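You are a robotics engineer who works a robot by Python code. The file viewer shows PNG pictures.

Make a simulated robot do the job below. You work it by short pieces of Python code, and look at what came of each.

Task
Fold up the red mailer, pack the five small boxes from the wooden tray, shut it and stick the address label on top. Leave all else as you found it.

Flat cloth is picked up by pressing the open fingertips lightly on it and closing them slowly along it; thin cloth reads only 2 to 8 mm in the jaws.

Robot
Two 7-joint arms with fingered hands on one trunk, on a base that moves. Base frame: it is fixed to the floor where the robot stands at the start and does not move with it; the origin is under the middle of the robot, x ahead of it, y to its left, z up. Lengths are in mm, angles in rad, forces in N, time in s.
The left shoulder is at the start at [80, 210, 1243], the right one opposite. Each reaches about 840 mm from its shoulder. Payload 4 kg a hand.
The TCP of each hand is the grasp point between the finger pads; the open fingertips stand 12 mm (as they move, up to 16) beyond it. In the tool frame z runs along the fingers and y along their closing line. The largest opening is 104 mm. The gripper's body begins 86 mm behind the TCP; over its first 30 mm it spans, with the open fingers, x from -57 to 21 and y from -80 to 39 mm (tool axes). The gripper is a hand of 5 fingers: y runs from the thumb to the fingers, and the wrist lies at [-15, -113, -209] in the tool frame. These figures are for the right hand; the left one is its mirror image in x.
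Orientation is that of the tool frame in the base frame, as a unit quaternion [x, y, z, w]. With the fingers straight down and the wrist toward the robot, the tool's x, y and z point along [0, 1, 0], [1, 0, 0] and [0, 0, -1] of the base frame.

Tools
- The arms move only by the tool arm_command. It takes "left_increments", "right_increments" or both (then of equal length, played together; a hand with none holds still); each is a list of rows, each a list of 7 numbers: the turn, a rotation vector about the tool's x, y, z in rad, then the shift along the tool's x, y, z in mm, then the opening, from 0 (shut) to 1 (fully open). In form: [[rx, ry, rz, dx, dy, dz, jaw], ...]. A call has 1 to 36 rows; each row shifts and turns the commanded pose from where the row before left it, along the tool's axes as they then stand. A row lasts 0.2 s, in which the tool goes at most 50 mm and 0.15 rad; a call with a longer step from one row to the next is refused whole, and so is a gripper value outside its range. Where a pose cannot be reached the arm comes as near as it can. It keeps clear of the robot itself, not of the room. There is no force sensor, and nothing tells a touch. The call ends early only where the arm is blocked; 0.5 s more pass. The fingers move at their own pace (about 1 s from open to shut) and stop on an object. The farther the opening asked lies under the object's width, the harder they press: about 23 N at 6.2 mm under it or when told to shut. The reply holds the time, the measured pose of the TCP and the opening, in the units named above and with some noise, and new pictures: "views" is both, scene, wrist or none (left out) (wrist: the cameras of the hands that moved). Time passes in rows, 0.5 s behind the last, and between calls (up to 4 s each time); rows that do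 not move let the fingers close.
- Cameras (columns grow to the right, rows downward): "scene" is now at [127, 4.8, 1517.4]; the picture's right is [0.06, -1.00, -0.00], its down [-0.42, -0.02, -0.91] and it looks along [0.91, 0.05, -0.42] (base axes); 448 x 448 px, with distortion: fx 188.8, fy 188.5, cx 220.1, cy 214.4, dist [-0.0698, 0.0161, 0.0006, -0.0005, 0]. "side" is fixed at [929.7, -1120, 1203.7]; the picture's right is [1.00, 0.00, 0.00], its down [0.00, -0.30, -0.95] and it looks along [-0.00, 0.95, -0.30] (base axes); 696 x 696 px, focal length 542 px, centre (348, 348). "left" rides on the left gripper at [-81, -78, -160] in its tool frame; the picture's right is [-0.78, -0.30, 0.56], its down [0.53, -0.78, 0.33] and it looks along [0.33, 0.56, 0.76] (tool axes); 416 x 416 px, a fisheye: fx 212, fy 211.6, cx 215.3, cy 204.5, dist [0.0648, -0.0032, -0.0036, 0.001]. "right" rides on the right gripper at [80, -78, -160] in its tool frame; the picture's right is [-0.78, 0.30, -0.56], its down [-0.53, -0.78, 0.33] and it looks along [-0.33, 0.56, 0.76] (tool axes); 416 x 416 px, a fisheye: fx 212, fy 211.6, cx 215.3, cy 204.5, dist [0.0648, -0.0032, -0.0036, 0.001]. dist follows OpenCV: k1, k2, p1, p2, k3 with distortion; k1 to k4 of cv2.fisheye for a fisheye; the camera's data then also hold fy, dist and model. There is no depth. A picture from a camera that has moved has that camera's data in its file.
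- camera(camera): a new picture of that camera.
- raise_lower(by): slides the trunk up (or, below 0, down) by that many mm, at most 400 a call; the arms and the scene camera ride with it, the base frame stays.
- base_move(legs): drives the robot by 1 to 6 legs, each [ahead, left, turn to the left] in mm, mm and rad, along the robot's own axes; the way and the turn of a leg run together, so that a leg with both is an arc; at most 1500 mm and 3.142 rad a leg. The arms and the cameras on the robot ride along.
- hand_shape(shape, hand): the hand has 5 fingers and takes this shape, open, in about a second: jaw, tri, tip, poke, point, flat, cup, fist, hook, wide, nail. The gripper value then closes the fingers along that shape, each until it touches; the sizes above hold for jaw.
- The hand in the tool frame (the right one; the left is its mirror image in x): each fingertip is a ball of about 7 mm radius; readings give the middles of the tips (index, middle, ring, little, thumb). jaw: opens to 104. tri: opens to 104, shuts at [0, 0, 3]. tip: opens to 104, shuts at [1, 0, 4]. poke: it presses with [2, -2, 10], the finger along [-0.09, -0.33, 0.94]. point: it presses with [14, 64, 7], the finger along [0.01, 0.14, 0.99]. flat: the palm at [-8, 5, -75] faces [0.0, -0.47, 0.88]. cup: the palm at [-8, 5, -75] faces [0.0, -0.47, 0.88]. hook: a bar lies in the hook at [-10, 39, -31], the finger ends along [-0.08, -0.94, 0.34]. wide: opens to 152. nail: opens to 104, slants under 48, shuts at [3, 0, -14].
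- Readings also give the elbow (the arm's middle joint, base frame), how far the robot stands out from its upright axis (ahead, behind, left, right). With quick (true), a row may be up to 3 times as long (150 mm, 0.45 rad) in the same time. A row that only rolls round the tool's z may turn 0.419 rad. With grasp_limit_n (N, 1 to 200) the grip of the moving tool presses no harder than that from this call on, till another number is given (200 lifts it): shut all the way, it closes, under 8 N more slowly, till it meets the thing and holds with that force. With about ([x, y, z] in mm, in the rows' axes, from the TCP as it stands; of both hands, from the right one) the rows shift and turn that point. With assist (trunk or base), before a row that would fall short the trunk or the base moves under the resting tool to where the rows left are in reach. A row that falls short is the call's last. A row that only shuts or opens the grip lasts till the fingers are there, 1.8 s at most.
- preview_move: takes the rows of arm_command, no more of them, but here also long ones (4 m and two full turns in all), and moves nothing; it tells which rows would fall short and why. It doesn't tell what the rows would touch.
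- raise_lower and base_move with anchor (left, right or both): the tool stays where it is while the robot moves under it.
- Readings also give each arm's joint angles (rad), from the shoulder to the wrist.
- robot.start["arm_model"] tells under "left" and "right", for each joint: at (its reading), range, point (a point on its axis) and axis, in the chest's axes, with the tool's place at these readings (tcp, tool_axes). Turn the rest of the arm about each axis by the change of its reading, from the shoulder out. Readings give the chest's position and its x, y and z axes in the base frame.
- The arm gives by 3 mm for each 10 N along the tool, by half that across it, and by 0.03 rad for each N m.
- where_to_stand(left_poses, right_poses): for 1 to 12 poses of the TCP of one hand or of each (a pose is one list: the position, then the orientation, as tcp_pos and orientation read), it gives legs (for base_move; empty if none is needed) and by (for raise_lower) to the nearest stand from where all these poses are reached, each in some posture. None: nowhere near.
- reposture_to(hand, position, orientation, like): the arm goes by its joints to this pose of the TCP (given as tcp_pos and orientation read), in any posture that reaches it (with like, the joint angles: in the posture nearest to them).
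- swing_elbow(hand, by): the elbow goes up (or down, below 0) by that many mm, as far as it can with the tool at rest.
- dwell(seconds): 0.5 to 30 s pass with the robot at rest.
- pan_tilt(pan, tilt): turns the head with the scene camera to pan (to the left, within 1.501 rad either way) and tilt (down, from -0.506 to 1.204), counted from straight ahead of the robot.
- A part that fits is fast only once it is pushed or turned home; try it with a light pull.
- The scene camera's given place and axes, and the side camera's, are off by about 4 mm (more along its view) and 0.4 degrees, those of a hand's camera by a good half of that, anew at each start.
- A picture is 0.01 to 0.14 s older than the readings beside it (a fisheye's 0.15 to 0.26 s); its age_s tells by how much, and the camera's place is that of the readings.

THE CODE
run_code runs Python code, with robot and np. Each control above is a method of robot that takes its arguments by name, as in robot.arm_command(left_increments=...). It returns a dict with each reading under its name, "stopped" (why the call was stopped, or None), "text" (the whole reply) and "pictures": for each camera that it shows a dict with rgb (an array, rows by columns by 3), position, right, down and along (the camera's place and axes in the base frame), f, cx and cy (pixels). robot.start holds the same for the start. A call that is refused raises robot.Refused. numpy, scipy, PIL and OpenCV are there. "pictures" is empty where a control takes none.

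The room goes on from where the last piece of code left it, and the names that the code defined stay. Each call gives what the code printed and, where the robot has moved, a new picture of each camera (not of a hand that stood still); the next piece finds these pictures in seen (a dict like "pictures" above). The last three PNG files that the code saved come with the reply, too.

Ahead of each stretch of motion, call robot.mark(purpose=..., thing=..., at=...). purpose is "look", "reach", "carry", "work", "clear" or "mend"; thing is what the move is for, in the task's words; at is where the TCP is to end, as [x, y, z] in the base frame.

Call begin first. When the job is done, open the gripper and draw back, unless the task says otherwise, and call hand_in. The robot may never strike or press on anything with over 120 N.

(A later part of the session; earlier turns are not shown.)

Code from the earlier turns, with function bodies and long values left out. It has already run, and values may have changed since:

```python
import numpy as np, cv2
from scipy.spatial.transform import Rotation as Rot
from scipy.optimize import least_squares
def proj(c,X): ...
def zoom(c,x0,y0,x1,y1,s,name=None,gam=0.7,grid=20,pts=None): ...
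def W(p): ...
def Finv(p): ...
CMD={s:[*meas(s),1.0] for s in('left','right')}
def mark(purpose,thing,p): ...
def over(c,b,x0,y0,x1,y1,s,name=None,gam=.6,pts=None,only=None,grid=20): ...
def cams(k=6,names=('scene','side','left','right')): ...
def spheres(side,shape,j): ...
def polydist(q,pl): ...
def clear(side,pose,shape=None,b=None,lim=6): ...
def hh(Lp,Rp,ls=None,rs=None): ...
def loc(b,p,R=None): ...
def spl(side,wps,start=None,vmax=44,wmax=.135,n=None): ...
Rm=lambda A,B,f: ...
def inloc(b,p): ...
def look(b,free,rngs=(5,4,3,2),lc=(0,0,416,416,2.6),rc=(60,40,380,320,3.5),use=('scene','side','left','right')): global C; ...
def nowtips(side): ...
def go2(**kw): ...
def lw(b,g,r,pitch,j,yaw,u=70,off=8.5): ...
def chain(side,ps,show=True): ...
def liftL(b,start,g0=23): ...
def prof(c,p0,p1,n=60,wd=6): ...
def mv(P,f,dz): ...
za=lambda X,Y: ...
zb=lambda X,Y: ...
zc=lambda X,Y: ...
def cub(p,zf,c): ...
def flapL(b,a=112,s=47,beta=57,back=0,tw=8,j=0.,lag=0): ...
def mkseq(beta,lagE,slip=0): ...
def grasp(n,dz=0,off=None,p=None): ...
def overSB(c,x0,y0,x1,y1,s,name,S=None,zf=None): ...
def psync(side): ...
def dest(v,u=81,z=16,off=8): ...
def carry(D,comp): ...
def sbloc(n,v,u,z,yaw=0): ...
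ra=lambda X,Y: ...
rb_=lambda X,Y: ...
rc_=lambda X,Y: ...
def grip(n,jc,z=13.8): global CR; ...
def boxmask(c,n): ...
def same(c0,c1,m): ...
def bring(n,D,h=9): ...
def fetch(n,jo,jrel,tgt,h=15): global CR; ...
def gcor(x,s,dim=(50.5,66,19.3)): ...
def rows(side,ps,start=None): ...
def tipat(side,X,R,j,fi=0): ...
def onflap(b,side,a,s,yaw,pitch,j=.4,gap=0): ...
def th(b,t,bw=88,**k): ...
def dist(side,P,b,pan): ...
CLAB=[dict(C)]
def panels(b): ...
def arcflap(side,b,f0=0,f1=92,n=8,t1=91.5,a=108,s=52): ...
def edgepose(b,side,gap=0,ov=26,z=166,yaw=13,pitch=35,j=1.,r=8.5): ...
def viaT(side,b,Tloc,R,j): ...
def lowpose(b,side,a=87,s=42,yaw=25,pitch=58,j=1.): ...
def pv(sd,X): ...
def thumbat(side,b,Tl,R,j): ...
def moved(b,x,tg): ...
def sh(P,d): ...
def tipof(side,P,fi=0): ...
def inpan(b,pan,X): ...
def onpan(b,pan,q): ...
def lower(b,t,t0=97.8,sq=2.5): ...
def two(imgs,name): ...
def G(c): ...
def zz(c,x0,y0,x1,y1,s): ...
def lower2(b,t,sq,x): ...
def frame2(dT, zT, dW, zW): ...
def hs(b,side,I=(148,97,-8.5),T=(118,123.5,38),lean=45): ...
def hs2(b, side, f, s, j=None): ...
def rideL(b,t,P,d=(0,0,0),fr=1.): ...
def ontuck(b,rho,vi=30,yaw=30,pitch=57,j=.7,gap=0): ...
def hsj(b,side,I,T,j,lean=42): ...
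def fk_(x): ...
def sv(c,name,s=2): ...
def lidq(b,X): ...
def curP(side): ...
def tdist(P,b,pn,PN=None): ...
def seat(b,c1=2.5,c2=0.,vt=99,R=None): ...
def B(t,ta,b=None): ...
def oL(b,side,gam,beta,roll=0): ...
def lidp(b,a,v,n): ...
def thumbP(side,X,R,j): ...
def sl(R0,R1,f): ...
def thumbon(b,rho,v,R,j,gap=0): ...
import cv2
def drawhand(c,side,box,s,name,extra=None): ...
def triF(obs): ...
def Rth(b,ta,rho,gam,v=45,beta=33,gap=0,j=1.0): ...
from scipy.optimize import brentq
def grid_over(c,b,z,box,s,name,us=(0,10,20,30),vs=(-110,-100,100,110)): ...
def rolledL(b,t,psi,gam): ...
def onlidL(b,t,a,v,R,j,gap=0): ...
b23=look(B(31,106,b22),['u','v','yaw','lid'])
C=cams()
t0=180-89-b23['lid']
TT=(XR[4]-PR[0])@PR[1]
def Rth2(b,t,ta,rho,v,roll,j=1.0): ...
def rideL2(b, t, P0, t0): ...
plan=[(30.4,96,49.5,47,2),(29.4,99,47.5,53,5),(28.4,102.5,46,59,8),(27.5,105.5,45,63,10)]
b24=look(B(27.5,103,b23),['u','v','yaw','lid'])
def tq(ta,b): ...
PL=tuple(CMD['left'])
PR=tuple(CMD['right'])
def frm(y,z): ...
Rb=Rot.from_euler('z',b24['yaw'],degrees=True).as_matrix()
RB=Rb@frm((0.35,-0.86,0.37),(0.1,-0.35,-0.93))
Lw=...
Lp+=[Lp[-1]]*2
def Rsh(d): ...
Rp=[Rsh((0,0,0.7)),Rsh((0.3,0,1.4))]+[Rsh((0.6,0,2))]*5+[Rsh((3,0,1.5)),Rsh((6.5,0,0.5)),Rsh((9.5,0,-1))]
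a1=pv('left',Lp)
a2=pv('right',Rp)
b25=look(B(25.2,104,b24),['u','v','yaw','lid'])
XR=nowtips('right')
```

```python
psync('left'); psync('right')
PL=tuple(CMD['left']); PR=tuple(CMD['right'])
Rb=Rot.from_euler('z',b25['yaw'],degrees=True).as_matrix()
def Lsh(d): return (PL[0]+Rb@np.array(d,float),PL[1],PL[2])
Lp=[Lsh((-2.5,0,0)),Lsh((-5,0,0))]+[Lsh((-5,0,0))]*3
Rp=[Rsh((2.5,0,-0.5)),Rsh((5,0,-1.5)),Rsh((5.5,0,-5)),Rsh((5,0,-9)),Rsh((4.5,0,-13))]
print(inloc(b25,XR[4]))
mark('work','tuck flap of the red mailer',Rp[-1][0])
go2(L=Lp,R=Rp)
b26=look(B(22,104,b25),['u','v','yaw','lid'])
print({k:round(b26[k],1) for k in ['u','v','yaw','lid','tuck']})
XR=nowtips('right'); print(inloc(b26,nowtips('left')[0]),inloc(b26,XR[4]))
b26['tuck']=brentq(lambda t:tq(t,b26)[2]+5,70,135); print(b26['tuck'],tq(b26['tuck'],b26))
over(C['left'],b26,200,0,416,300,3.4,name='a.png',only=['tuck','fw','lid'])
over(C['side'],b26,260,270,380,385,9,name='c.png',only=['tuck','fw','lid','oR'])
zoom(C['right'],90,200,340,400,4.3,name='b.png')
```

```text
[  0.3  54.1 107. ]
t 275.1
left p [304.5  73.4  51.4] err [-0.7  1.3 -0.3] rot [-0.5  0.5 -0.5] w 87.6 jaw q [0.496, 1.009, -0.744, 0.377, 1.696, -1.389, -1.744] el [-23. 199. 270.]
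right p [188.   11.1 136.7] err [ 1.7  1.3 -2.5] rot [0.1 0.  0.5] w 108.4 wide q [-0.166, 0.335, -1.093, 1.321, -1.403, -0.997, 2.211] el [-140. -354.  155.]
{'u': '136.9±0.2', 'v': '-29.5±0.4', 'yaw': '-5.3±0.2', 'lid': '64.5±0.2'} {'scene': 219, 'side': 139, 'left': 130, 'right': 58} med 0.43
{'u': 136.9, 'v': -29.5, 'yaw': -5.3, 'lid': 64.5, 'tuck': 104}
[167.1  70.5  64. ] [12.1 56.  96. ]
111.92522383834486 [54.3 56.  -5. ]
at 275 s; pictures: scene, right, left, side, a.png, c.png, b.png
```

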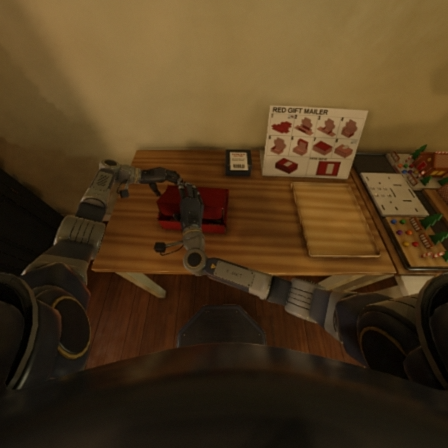

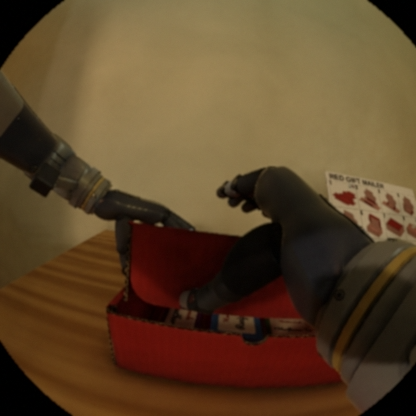

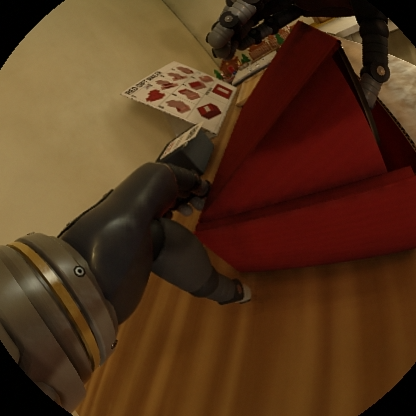

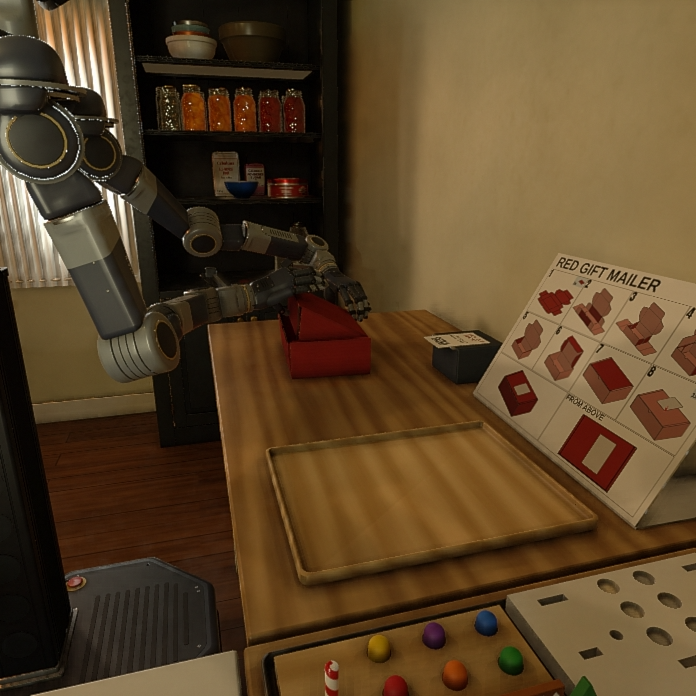

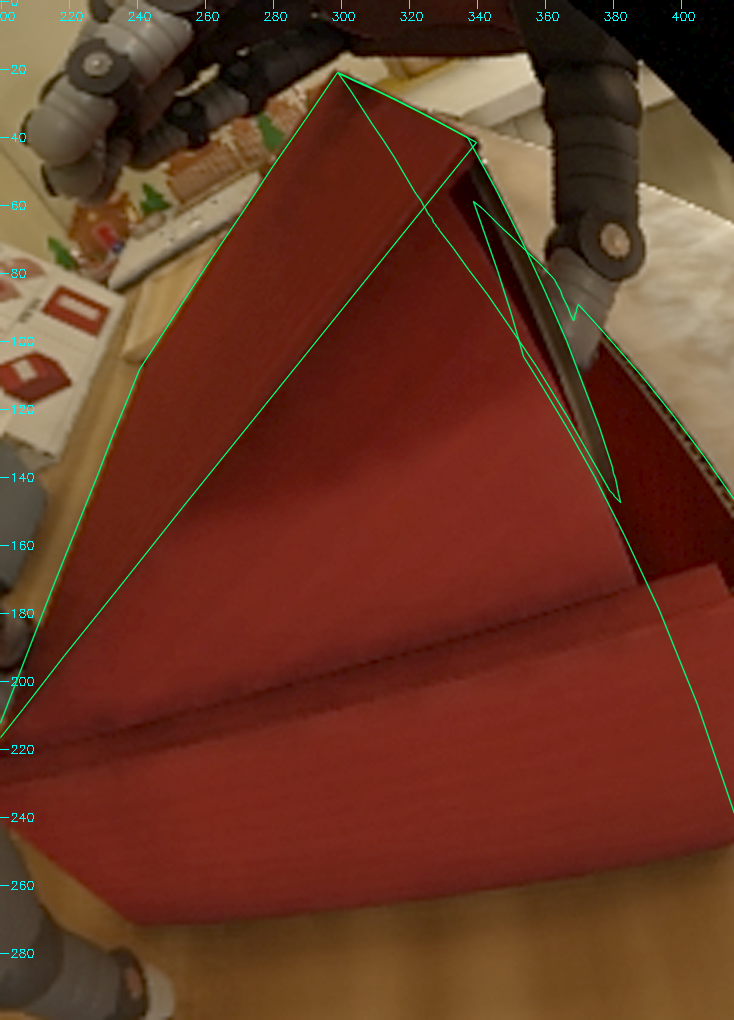

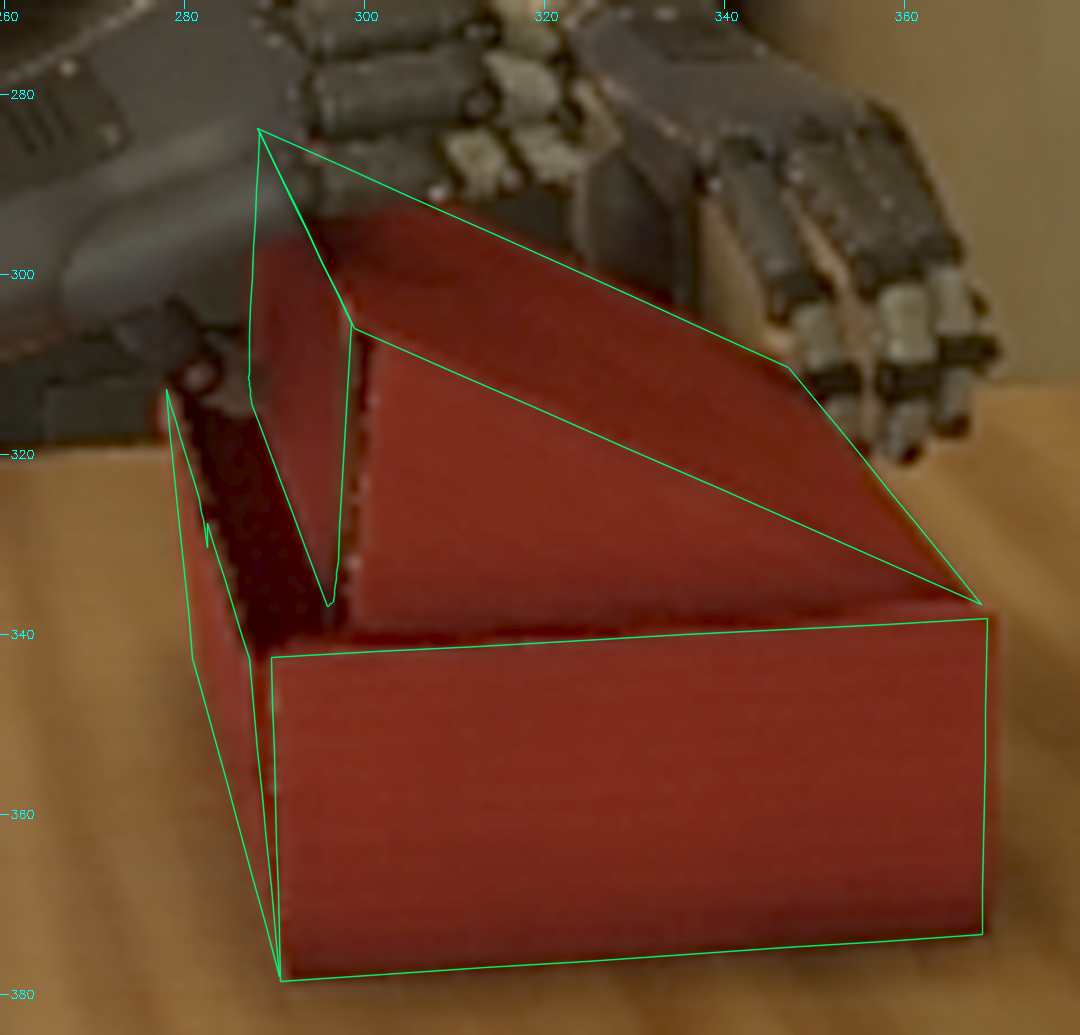

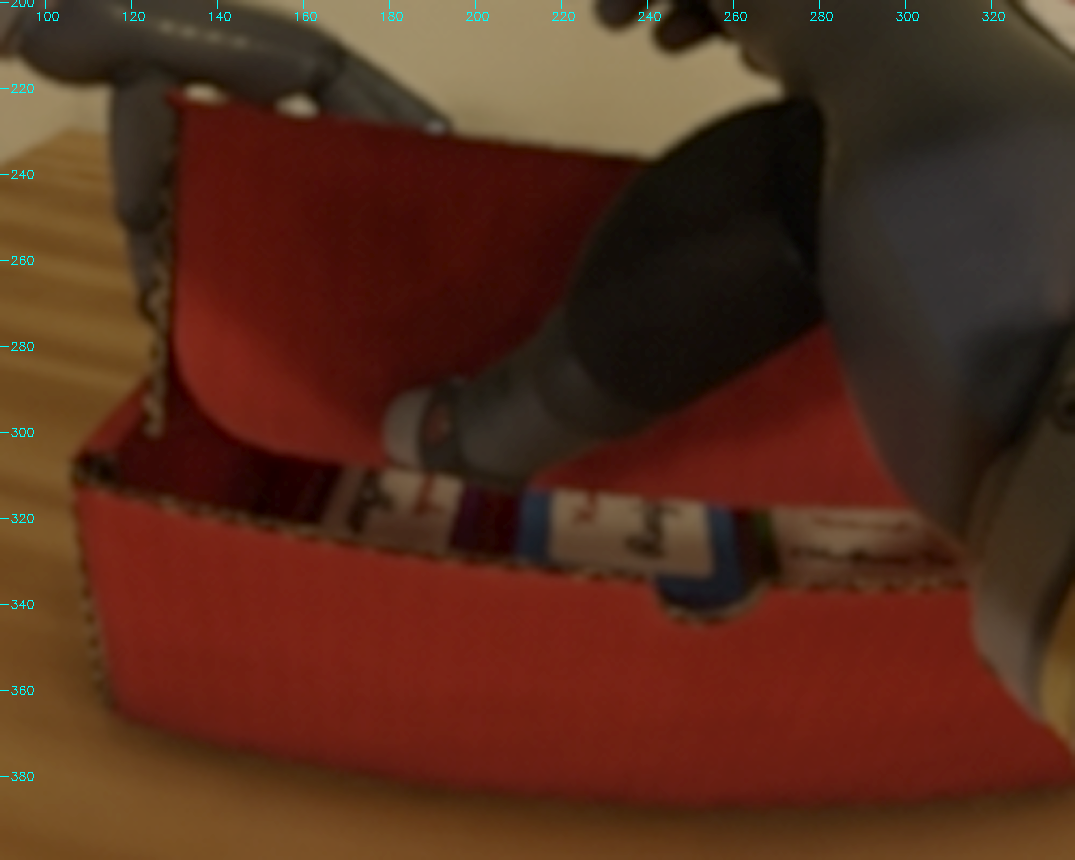

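```python
psync('right'); psync('left')
PR=tuple(CMD['right']); XR=nowtips('right')
TIPS=(np.array(XR)-PR[0])@PR[1]; print(TIPS); print([lidq(b26,t) for t in XR])
Rb=Rot.from_euler('z',b26['yaw'],degrees=True).as_matrix()
THB=np.array([TIPS[4],[3.9,-50,-17.4],[9.8,-40,-50.4],[11,-35,-71],[12.7,-30,-92.3]]); THR=np.array([7,9,10,14,14])
nm,P_,r_=spheres('right','jaw',1.0)
def evalR(b,t,ta,rho,v,dp,dr):
    bb=B(t,ta,b); PN=panels(bb)
    R=Rb@Rot.from_euler('x',dr,degrees=True).as_matrix()@Rot.from_euler('y',dp,degrees=True).as_matrix()@Rb.T@PR[1]
    X=np.array(onpan(bb,'tuck',(400.3+rho,v,-5))); p=X-R@TIPS[4]
    q=[lidq(bb,p+R@t_) for t_ in TIPS[:4]]
    def dd(Pt,rr,pn):
        M,pl=PN[pn]; qq=((p+Pt@R.T)-M[:3,3])@M[:3,:3]; return (np.hypot(polydist(qq[:,:2],np.array(pl)),qq[:,2])-rr-1.5)
    oth=[i for i,n in enumerate(nm) if not n.startswith('th') and 'tip' not in n]
    d_o=dd(np.array(P_)[oth],np.array(r_)[oth],'lid')
    return (p,R,1.0),q,dd(THB[1:],THR[1:],'tuck'),(d_o.min().round(1),nm[oth[d_o.argmin()]]),dd(THB,THR,'fw').min()
for dp,dr in [(0,0),(0,10),(0,20),(10,0),(10,10),(15,10),(20,0),(20,10),(10,20)]:
    P,q,dt,do,dw=evalR(b26,21,103,43,56,dp,dr)
    print(dp,dr,[ (round(x[0]),round(x[1]),round(x[2])) for x in q],dt,do,round(dw,1),inloc(b26,P[0]+P[1]@TIPS[4]))
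```

```text
[[  4.8  60.7   1.7]
 [-12.1  60.    2.9]
 [-29.3  61.1  -1.7]
 [-44.8  56.8 -19.3]
 [  0.5 -54.8   0.8]]
[array([116.8,  39. , -58.6]), array([107.9,  25.6, -53. ]), array([103.2,   8.7, -49.7]), array([111.7, -12.6, -43.3]), array([144.4,  56. ,  52.3])]
0 0 [(117, 39, -65), (109, 26, -58), (105, 9, -55), (114, -13, -49)] [ 7.  27.9 37.5 53.8] (np.float64(16.7), 'palm') 10.1 [ 4.3 56.  93.9]
0 10 [(116, 24, -61), (107, 13, -52), (101, -3, -46), (109, -24, -37)] [ 6.8 27.3 36.4 50.9] (np.float64(1.3), 'f3p') 10.1 [ 4.3 56.  93.9]
0 20 [(113, 10, -54), (103, 1, -44), (97, -13, -35), (104, -33, -23)] [ 6.6 26.5 35.3 48.8] (np.float64(-8.9), 'f3p') 10.1 [ 4.3 56.  93.9]
10 0 [(99, 39, -57), (92, 26, -49), (88, 9, -44), (98, -13, -40)] [ 4.7 21.2 30.  46.5] (np.float64(12.0), 'palm') 10.1 [ 4.3 56.  93.9]
10 10 [(98, 27, -53), (90, 15, -43), (85, -1, -36), (94, -22, -28)] [ 4.5 20.6 27.7 42. ] (np.float64(-4.0), 'palm') 10.1 [ 4.3 56.  93.9]
15 10 [(89, 28, -48), (82, 17, -37), (78, 1, -30), (87, -20, -23)] [ 3.2 16.9 23.4 37.7] (np.float64(-6.5), 'palm') 10.1 [ 4.3 56.  93.9]
20 0 [(83, 39, -45), (77, 26, -36), (74, 9, -31), (85, -13, -29)] [ 2.1 13.7 22.8 39.7] (np.float64(10.0), 'palm') 10.1 [ 4.3 56.  93.9]
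20 10 [(81, 29, -42), (75, 18, -31), (71, 2, -23), (80, -19, -17)] [ 1.8 13.  19.2 33.5] (np.float64(-6.2), 'palm') 10.1 [ 4.3 56.  93.9]
10 20 [(95, 15, -47), (87, 6, -35), (81, -8, -26), (89, -28, -15)] [ 4.2 19.8 26.2 37.8] (np.float64(-8.4), 'f3p') 10.1 [ 4.3 56.  93.9]
at 275 s; pictures: scene, side
```

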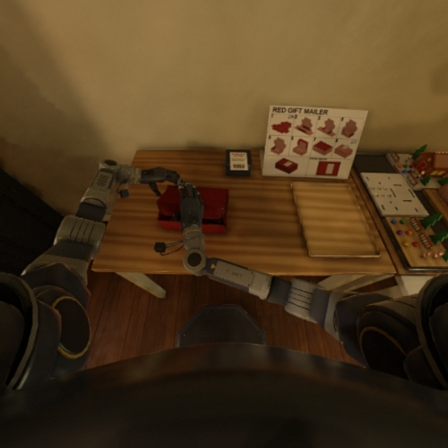

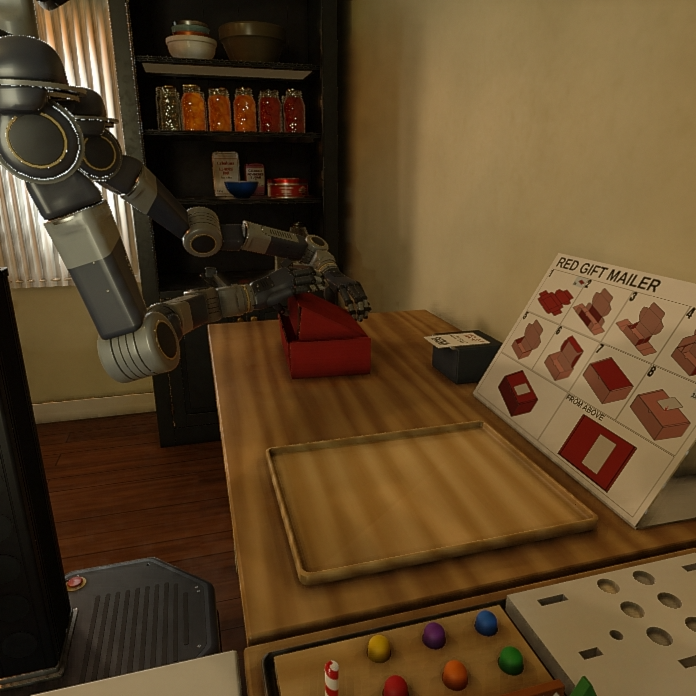

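```python
def RP(u,z,dp,dr):
    R=Rb@Rot.from_euler('x',dr,degrees=True).as_matrix()@Rot.from_euler('y',dp,degrees=True).as_matrix()@Rb.T@PR[1]
    return (np.array(loc(b26,(u,56,z)))-R@TIPS[4],R,1.0)
Rp=[RP(11,95.5,1,5.5),RP(9.5,95,2,11),RP(8,94.3,3,16.5),RP(6.5,93.6,4,22)]
for P in Rp: print(P[0]+P[1]@np.array([-15,-113,-209]),{k:v for k,v in clear('right',P,'jaw',B(20,105,b26),lim=10).items()})
hh([tuple(CMD['left'])]*4,Rp)
a2=pv('right',Rp); print(a2); assert 'every row' in a2
mark('work','lid of the red mailer',Rp[-1][0])
go2(R=Rp)
b27=look(B(21,106,b26),['u','v','yaw','lid'])
print({k:round(b27[k],1) for k in ['u','v','yaw','lid','tuck']})
XR=nowtips('right'); print(inloc(b27,nowtips('left')[0]),inloc(b27,XR[4]))
b27['tuck']=brentq(lambda t:tq(t,b27)[2]+5,70,135); print(b27['tuck'],tq(b27['tuck'],b27))
over(C['left'],b27,200,0,416,300,3.4,name='a.png',only=['tuck','fw','lid'])
over(C['side'],b27,240,260,380,385,8,name='c.png',only=['tuck','fw','lid','oR'])
zoom(C['right'],60,160,340,400,4,name='b.png')
```

```text
[-36.1 -74.9 138.6] {'lid': ('palm', 9), 'tuck': ('thtip', -7)}
[-37.  -79.1 129.7] {'fw': ('thtip', 9), 'lid': ('palm', 0), 'tuck': ('thtip', -5)}
[-37.8 -82.6 120.2] {'fw': ('thtip', 8), 'lid': ('f3p', -6), 'tuck': ('palm', -5)}
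[-38.5 -85.7 110.2] {'fw': ('thtip', 7), 'lid': ('f3p', -9), 'tuck': ('palm', -6)}
hand-hand (101, 0, 'f0p', 'f1tip')
every row is in reach
t 276.6
left p [304.7  74.8  51. ] err [ 0.2  1.4 -0.4] rot [-0.4  0.5 -0.3] w 88.1 jaw q [0.494, 1.009, -0.744, 0.37, 1.696, -1.393, -1.751] el [-20. 197. 268.]
right p [180.8  -3.3 124. ] err [-3.1 -1.1 -0.9] rot [ 0.1 -0.5 -0.3] w 94.9 wide q [-0.079, 0.283, -1.157, 1.253, -1.566, -1.007, 2.744] el [-154. -362.  148.]
{'u': '139.5±0.3', 'v': '-39.7±0.4', 'yaw': '-1.8±0.2', 'lid': '76.7±0.4'} {'scene': 232, 'side': 126, 'left': 97, 'right': 79} med 0.45
{'u': 139.5, 'v': -39.7, 'yaw': -1.8, 'lid': 76.7, 'tuck': 106}
[168.2  70.1  64. ] [ 2.4 65.9 89. ]
100.06640396089516 [29.5 65.9 -5. ]
at 277 s; pictures: scene, right, side, a.png, c.png, b.png
```

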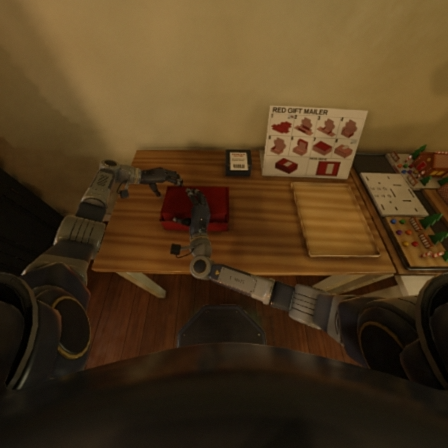

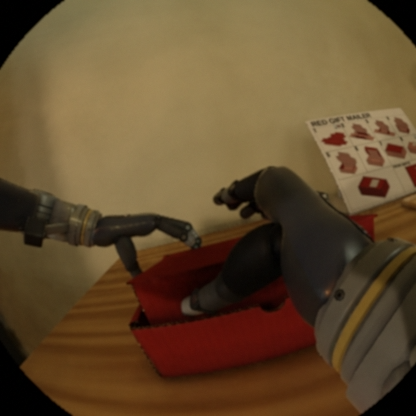

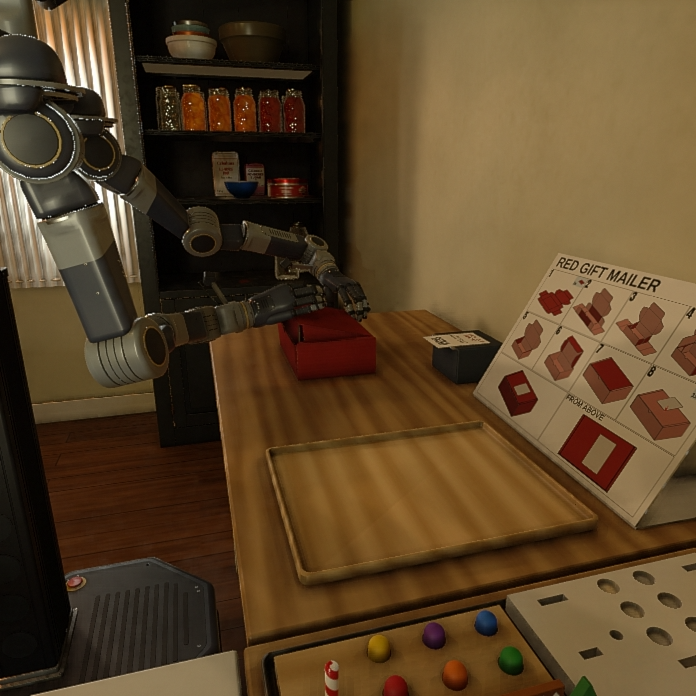

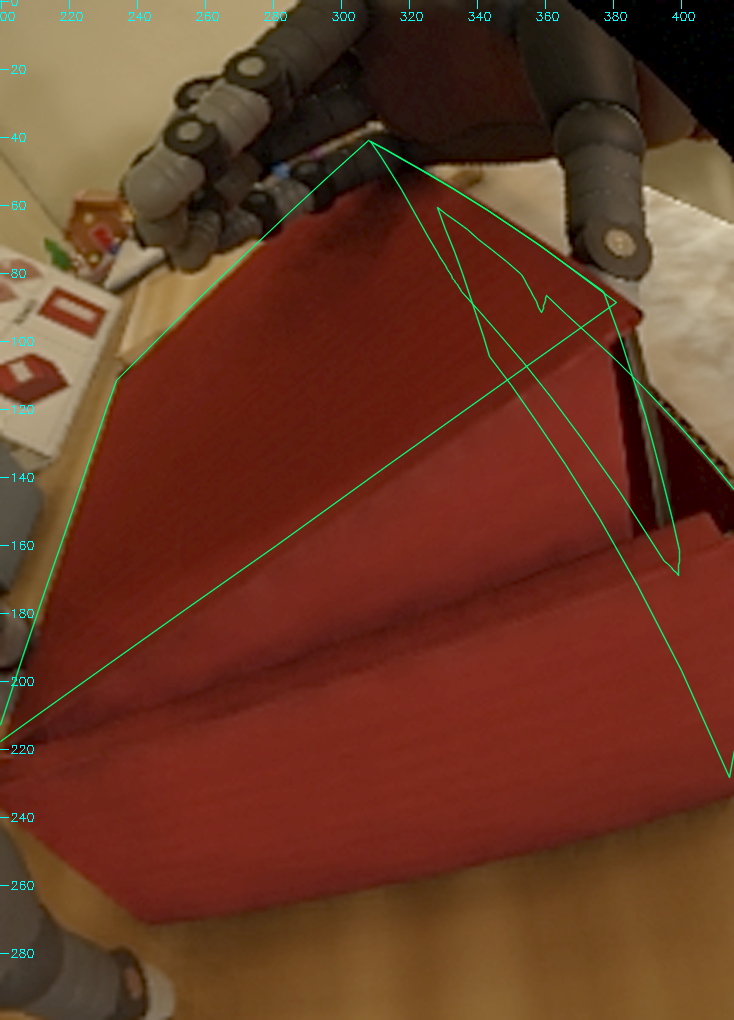

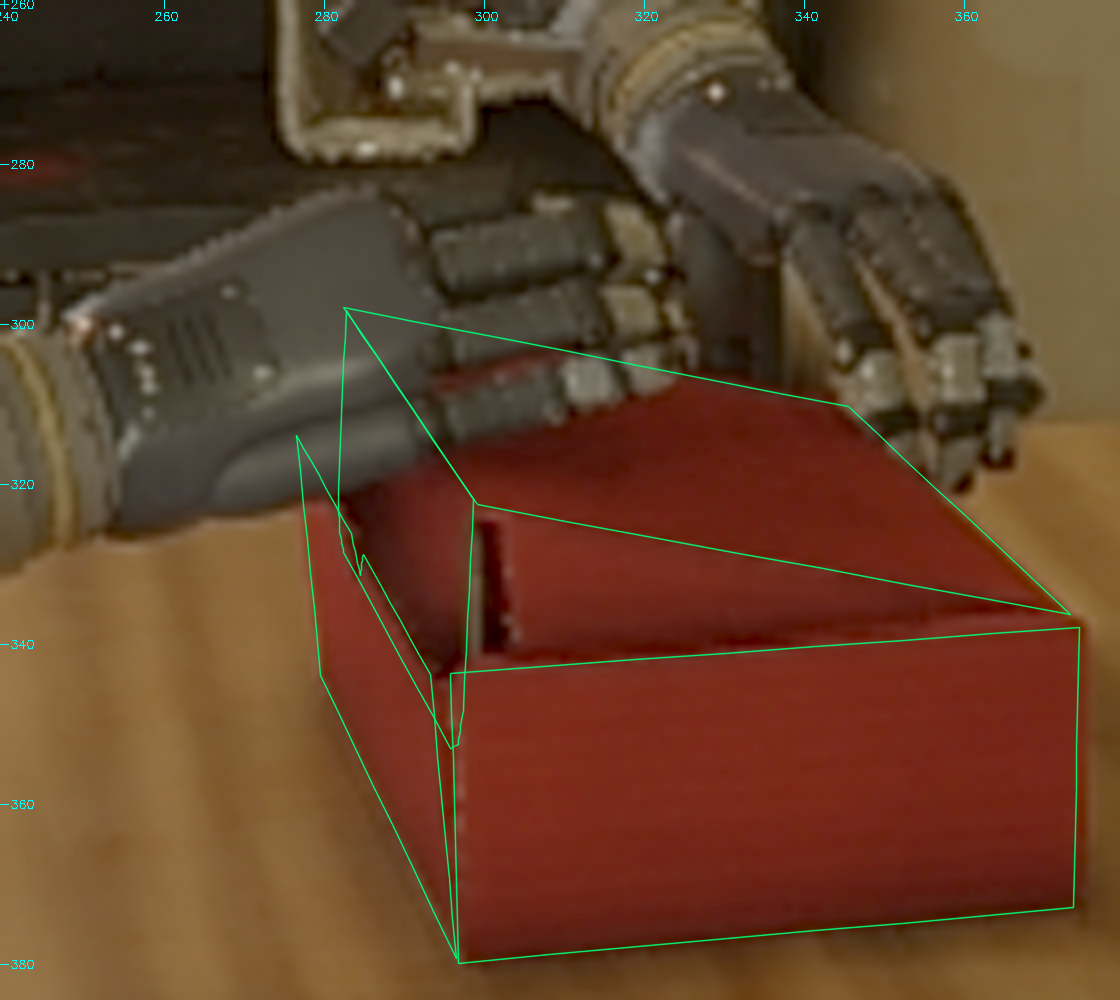

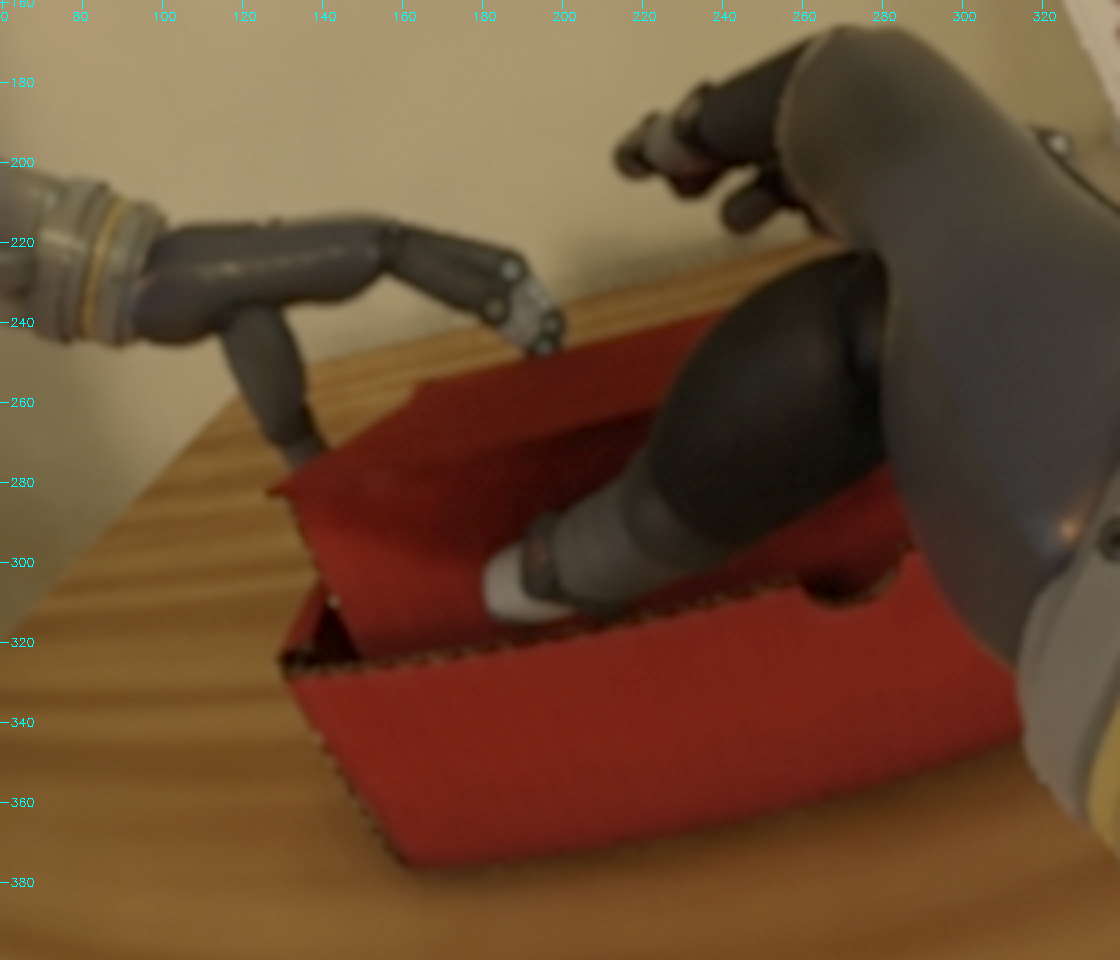

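```python
ims=[cams(k=12,names=('scene','side')) for _ in range(1)]
CL=ims[0]
zoom(CL['side'],415,320,515,395,11,name='a.png',grid=10)
zoom(CL['scene'],215,140,260,185,22,name='b.png',grid=5)
for i,cl in enumerate(CLAB):
    print(i,list(cl.keys()), Finv(np.array(cl['right']['position'])), np.array(proj(cl['right'],W(np.array([430,-222,75.])))))
```

```text
0 ['scene', 'side', 'left', 'right'] [ 138.6 -397.5  234.7] [[245.9 303.1]]
1 ['scene', 'side', 'left', 'right'] [  62.6 -348.4  235.8] [[283.2 328. ]]
at 277 s; pictures: a.png, b.png
```

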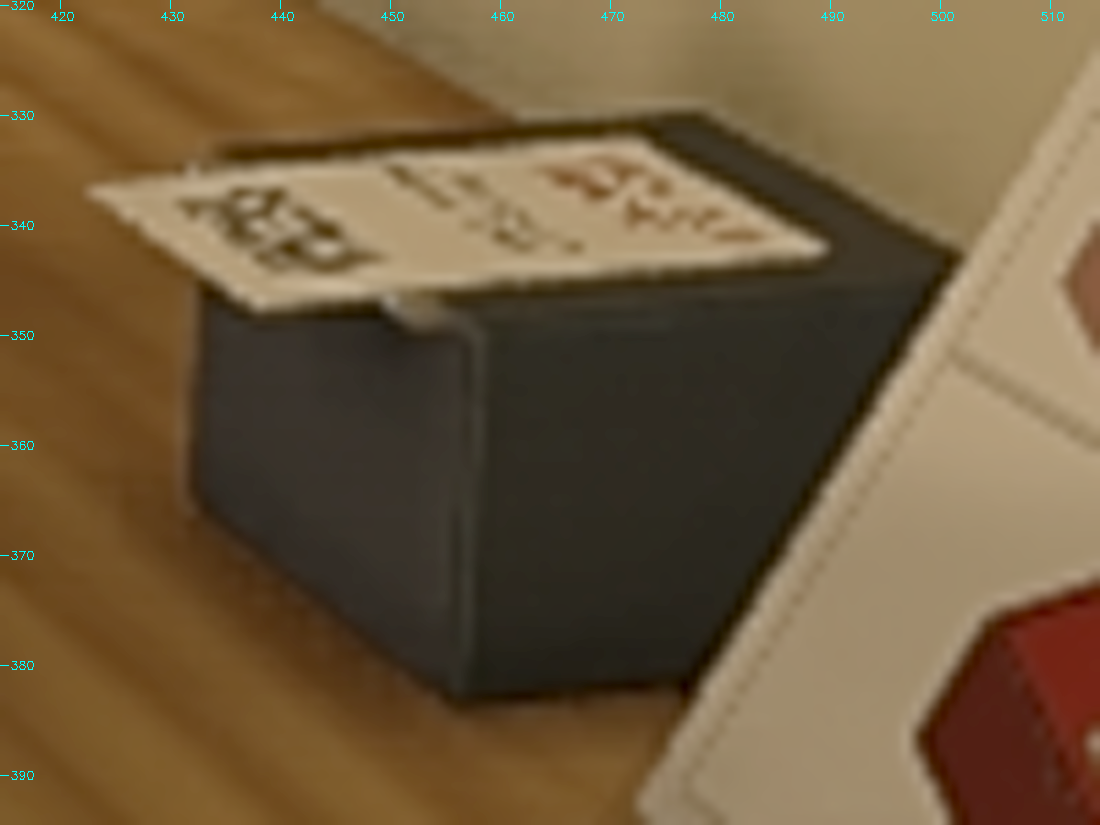

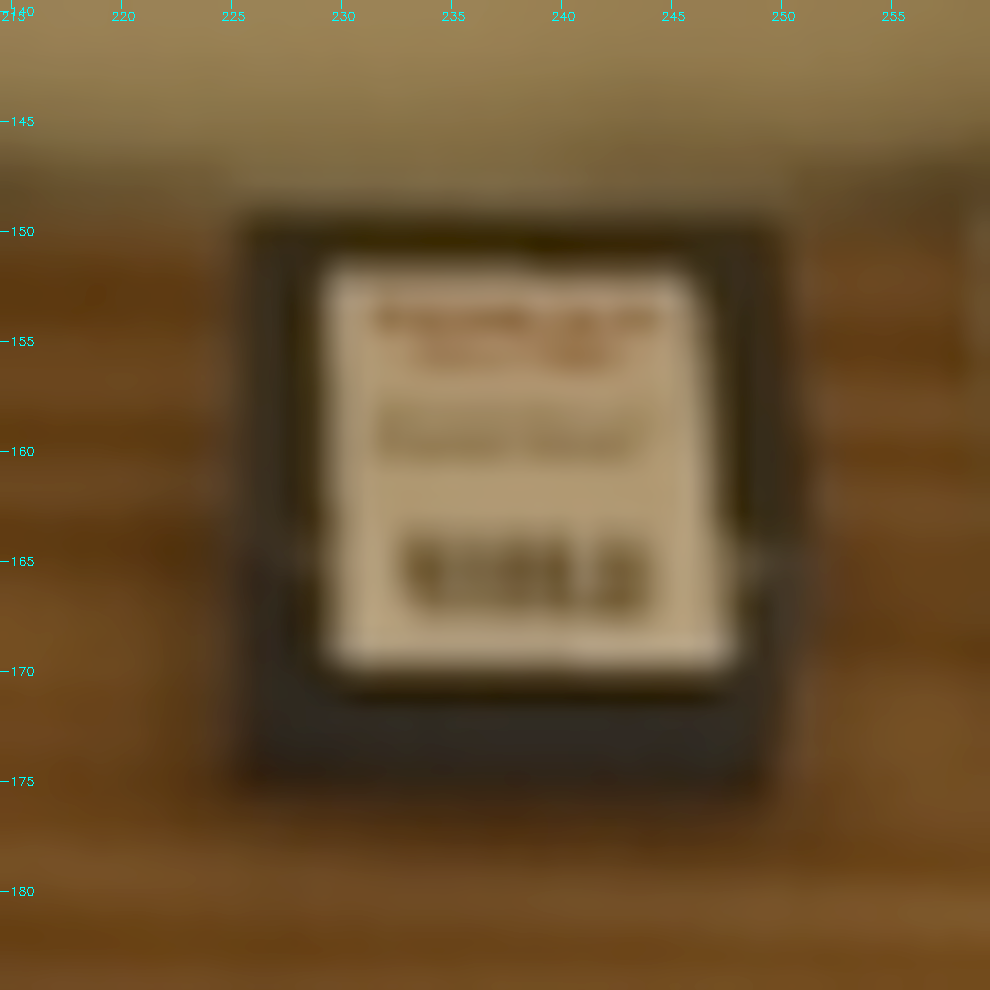

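```python
zoom(CLAB[0]['right'],200,255,300,345,10,name='a.png',grid=10)
zoom(CLAB[1]['right'],240,285,330,370,11,name='b.png',grid=10)
zoom(CL['side'],470,245,696,530,4,name='c.png',grid=20)
```

```text
at 277 s; pictures: a.png, b.png, c.png
```

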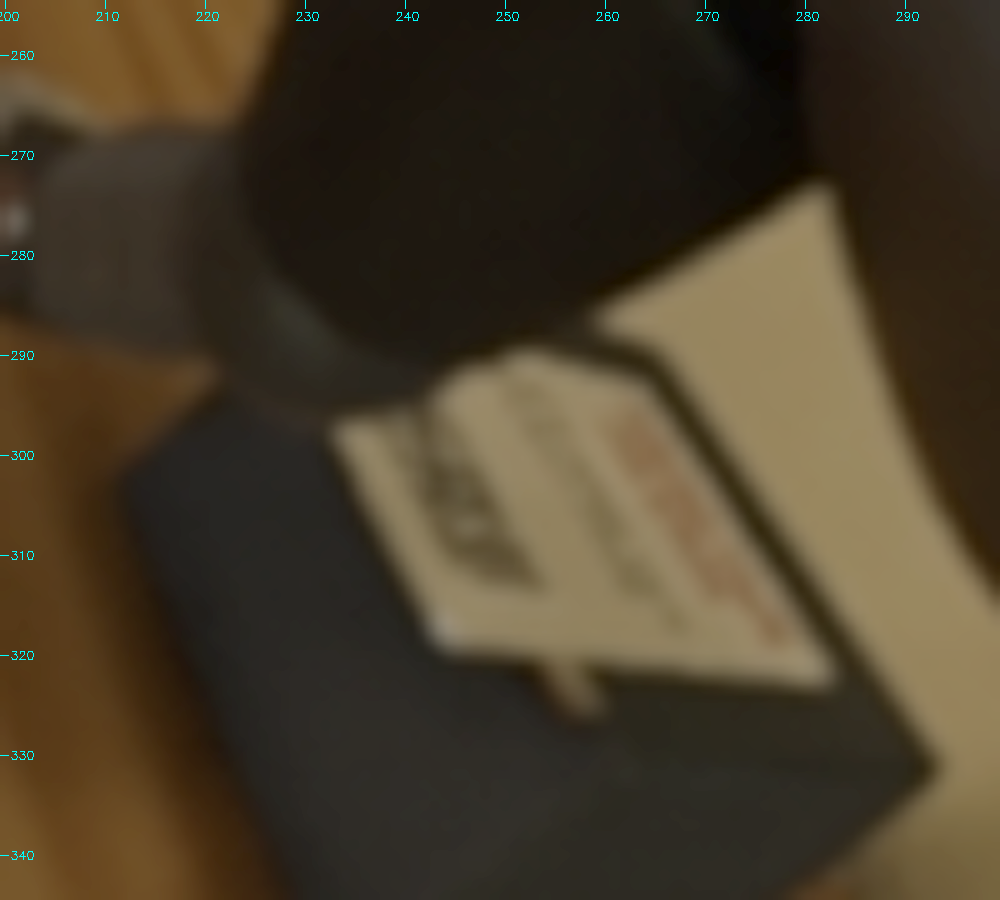

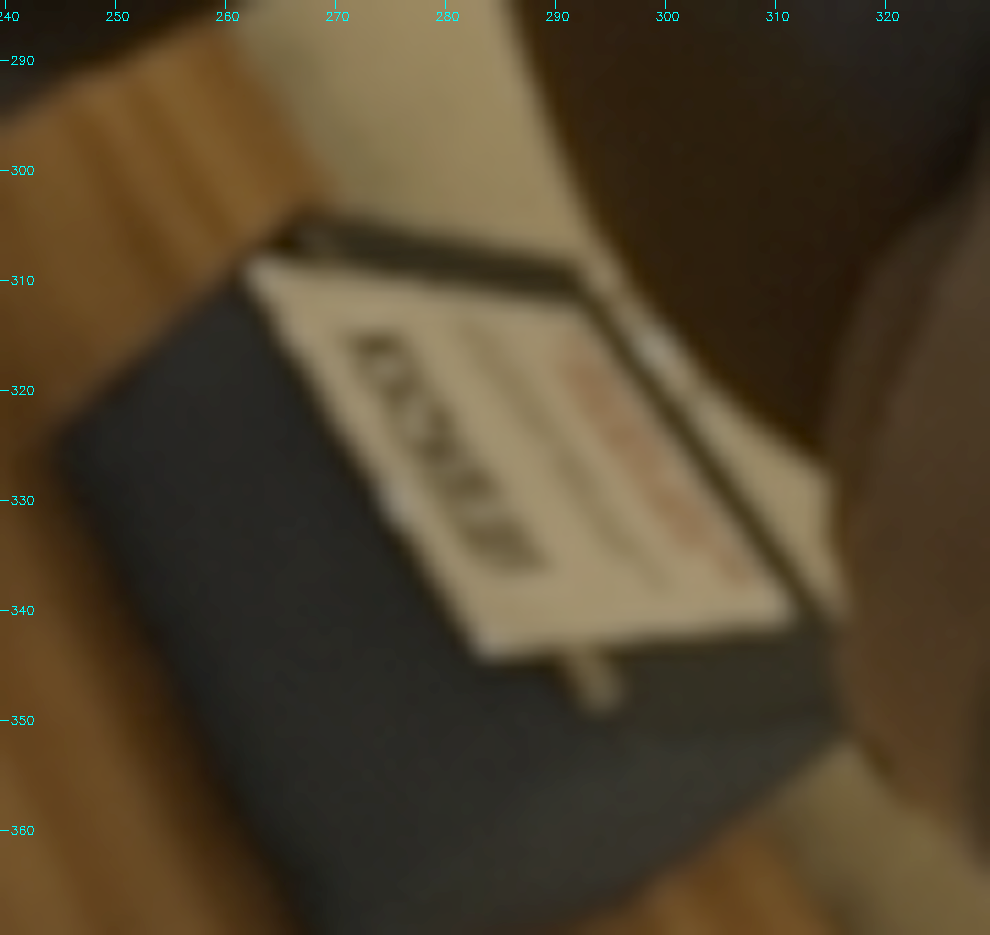

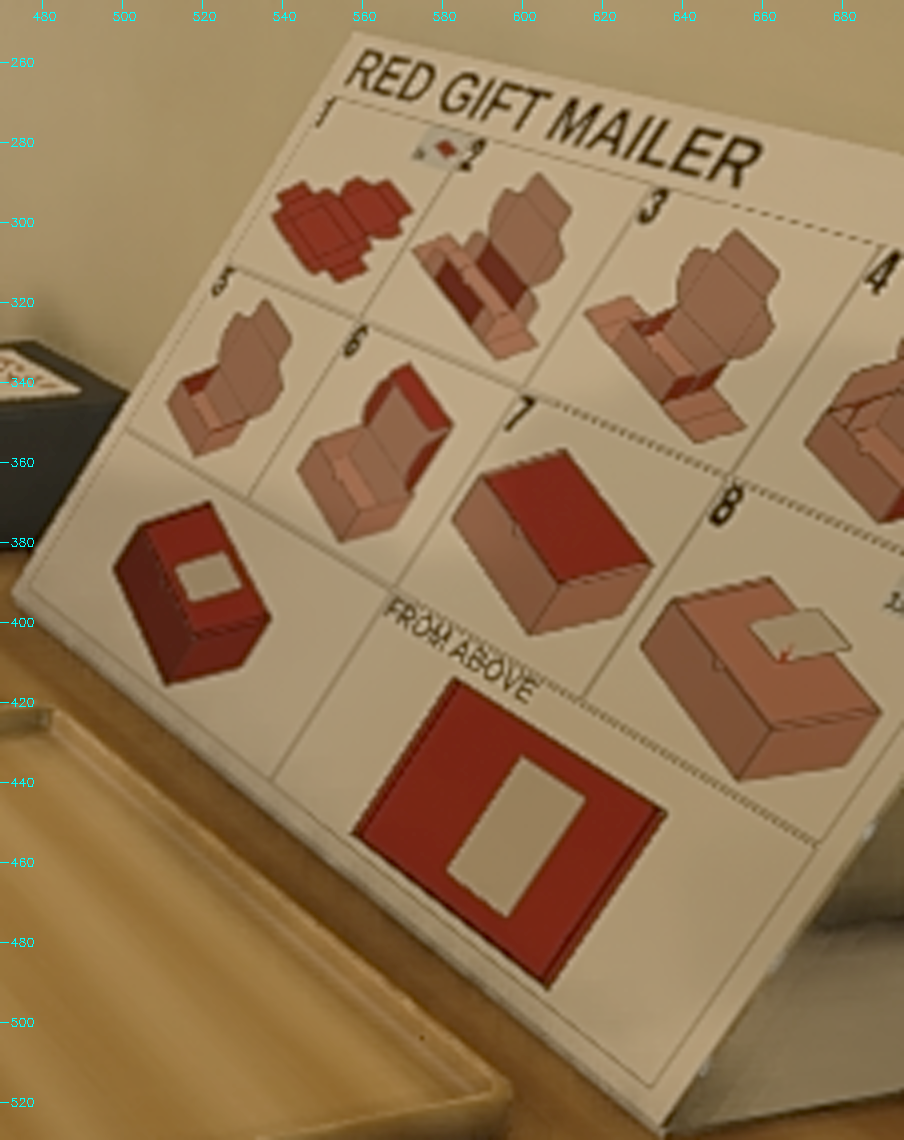

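```python
def triF(obs,x0=(440,-220,70.)):
    r=least_squares(lambda X: np.concatenate([np.array(proj(c,W(X))).ravel()-np.array(p) for c,p in obs]),x0)
    return r.x,r.fun
sd_,sc_,r0,r1=CL['side'],CL['scene'],CLAB[0]['right'],CLAB[1]['right']
OBS={'NL':[(sd_,(422,336.6)),(sc_,(229.3,169.9)),(r1,(261.3,307.7))],
'NR':[(sd_,(437.8,347.8)),(sc_,(247.9,169.9)),(r0,(243.3,319.8)),(r1,(283,344.8))],
'FR':[(sd_,(490.3,342.3)),(sc_,(246,151.7)),(r0,(283.5,323.3)),(r1,(312.5,341))],
'FL':[(sd_,(472.5,331.8)),(sc_,(229,151.5)),(r0,(263.5,293)),(r1,(291.8,312))]}
LC={}
for k,o_ in OBS.items():
    LC[k],f=triF(o_); print(k,LC[k],f)
    print('    fixed only',triF(o_[:2])[0])
for nm_,o_ in {'botFL':[(sd_,(431.5,365)),(sc_,(225,175.7)),(r1,(244,324))],'botFR':[(sd_,(456.5,383.5)),(sc_,(249.5,175.7))],'topFR':[(sd_,(457.5,349.5)),(sc_,(251.7,165.3))],
 'topBL':[(sd_,(477.5,330)),(sc_,(225.3,149)),(r0,(265,289.5)),(r1,(291.5,308.3))],'topBR':[(sd_,(502,342.5)),(sc_,(250,149.2)),(r0,(293.5,331.3))],'barR':[(sd_,(453,348.5)),(sc_,(249,165.3)),(r0,(258,325)),(r1,(294.3,348))]}.items():
    print(nm_,*triF(o_))
# card: from-above picture
src=np.float32([[583,413.7],[636,447.2],[606.5,491.5],[557.5,452.7]]); dst=np.float32([[0,0],[255,0],[255,168],[0,168]])
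H=cv2.getPerspectiveTransform(src,dst)
print(cv2.perspectiveTransform(np.float32([[[600,433.2],[615.7,443.7],[596.3,473.7],[581,462.2]]]),H))
```

```text
NL [ 403.1 -174.3   73. ] [-0.4  0.3 -0.5 -0.3  0.4  0.1]
    fixed only [ 402.6 -176.7   74.1]
NR [ 401.  -256.3   72.6] [-0.1  1.  -0.5  0.2 -0.6 -0.6  1.3  0.2]
    fixed only [ 400.1 -258.2   75.2]
FR [ 516.4 -259.1   75.8] [ 0.2  0.6  0.1  0.6 -0.3 -1.   0.8  0.4]
    fixed only [ 516.5 -258.4   77.1]
FL [ 521.3 -177.4   74.5] [ 0.1  0.6 -0.2  0.3 -0.2 -1.   0.7  0.6]
    fixed only [ 520.6 -178.2   76.1]
botFL [ 437.3 -157.7    1.2] [-0.1 -0.1 -0.4 -0.2  0.1  0.3]
botFR [ 435.9 -277.6    3.3] [-0.1  0.1  0.  -0.2]
topFR [ 432.3 -278.3   74.9] [-0.1  0.2  0.1 -0.5]
topBL [ 542.7 -161.4   72.5] [ 0.2  0.5  0.1  0.3 -0.4 -0.8  0.7  0.2]
topBR [ 528.6 -281.3   80. ] [-0.   1.1  0.6  0.8  0.7 -1.1]
barR [ 430.2 -265.4   73. ] [ 0.3  0.2 -0.1  0.1 -0.9 -0.3  1.   0.1]
[[[109.6  25.1]
  [185.3  25.7]
  [186.8 142.8]
  [110.  143.4]]]
at 277 s; pictures: none, as the robot has not moved
```

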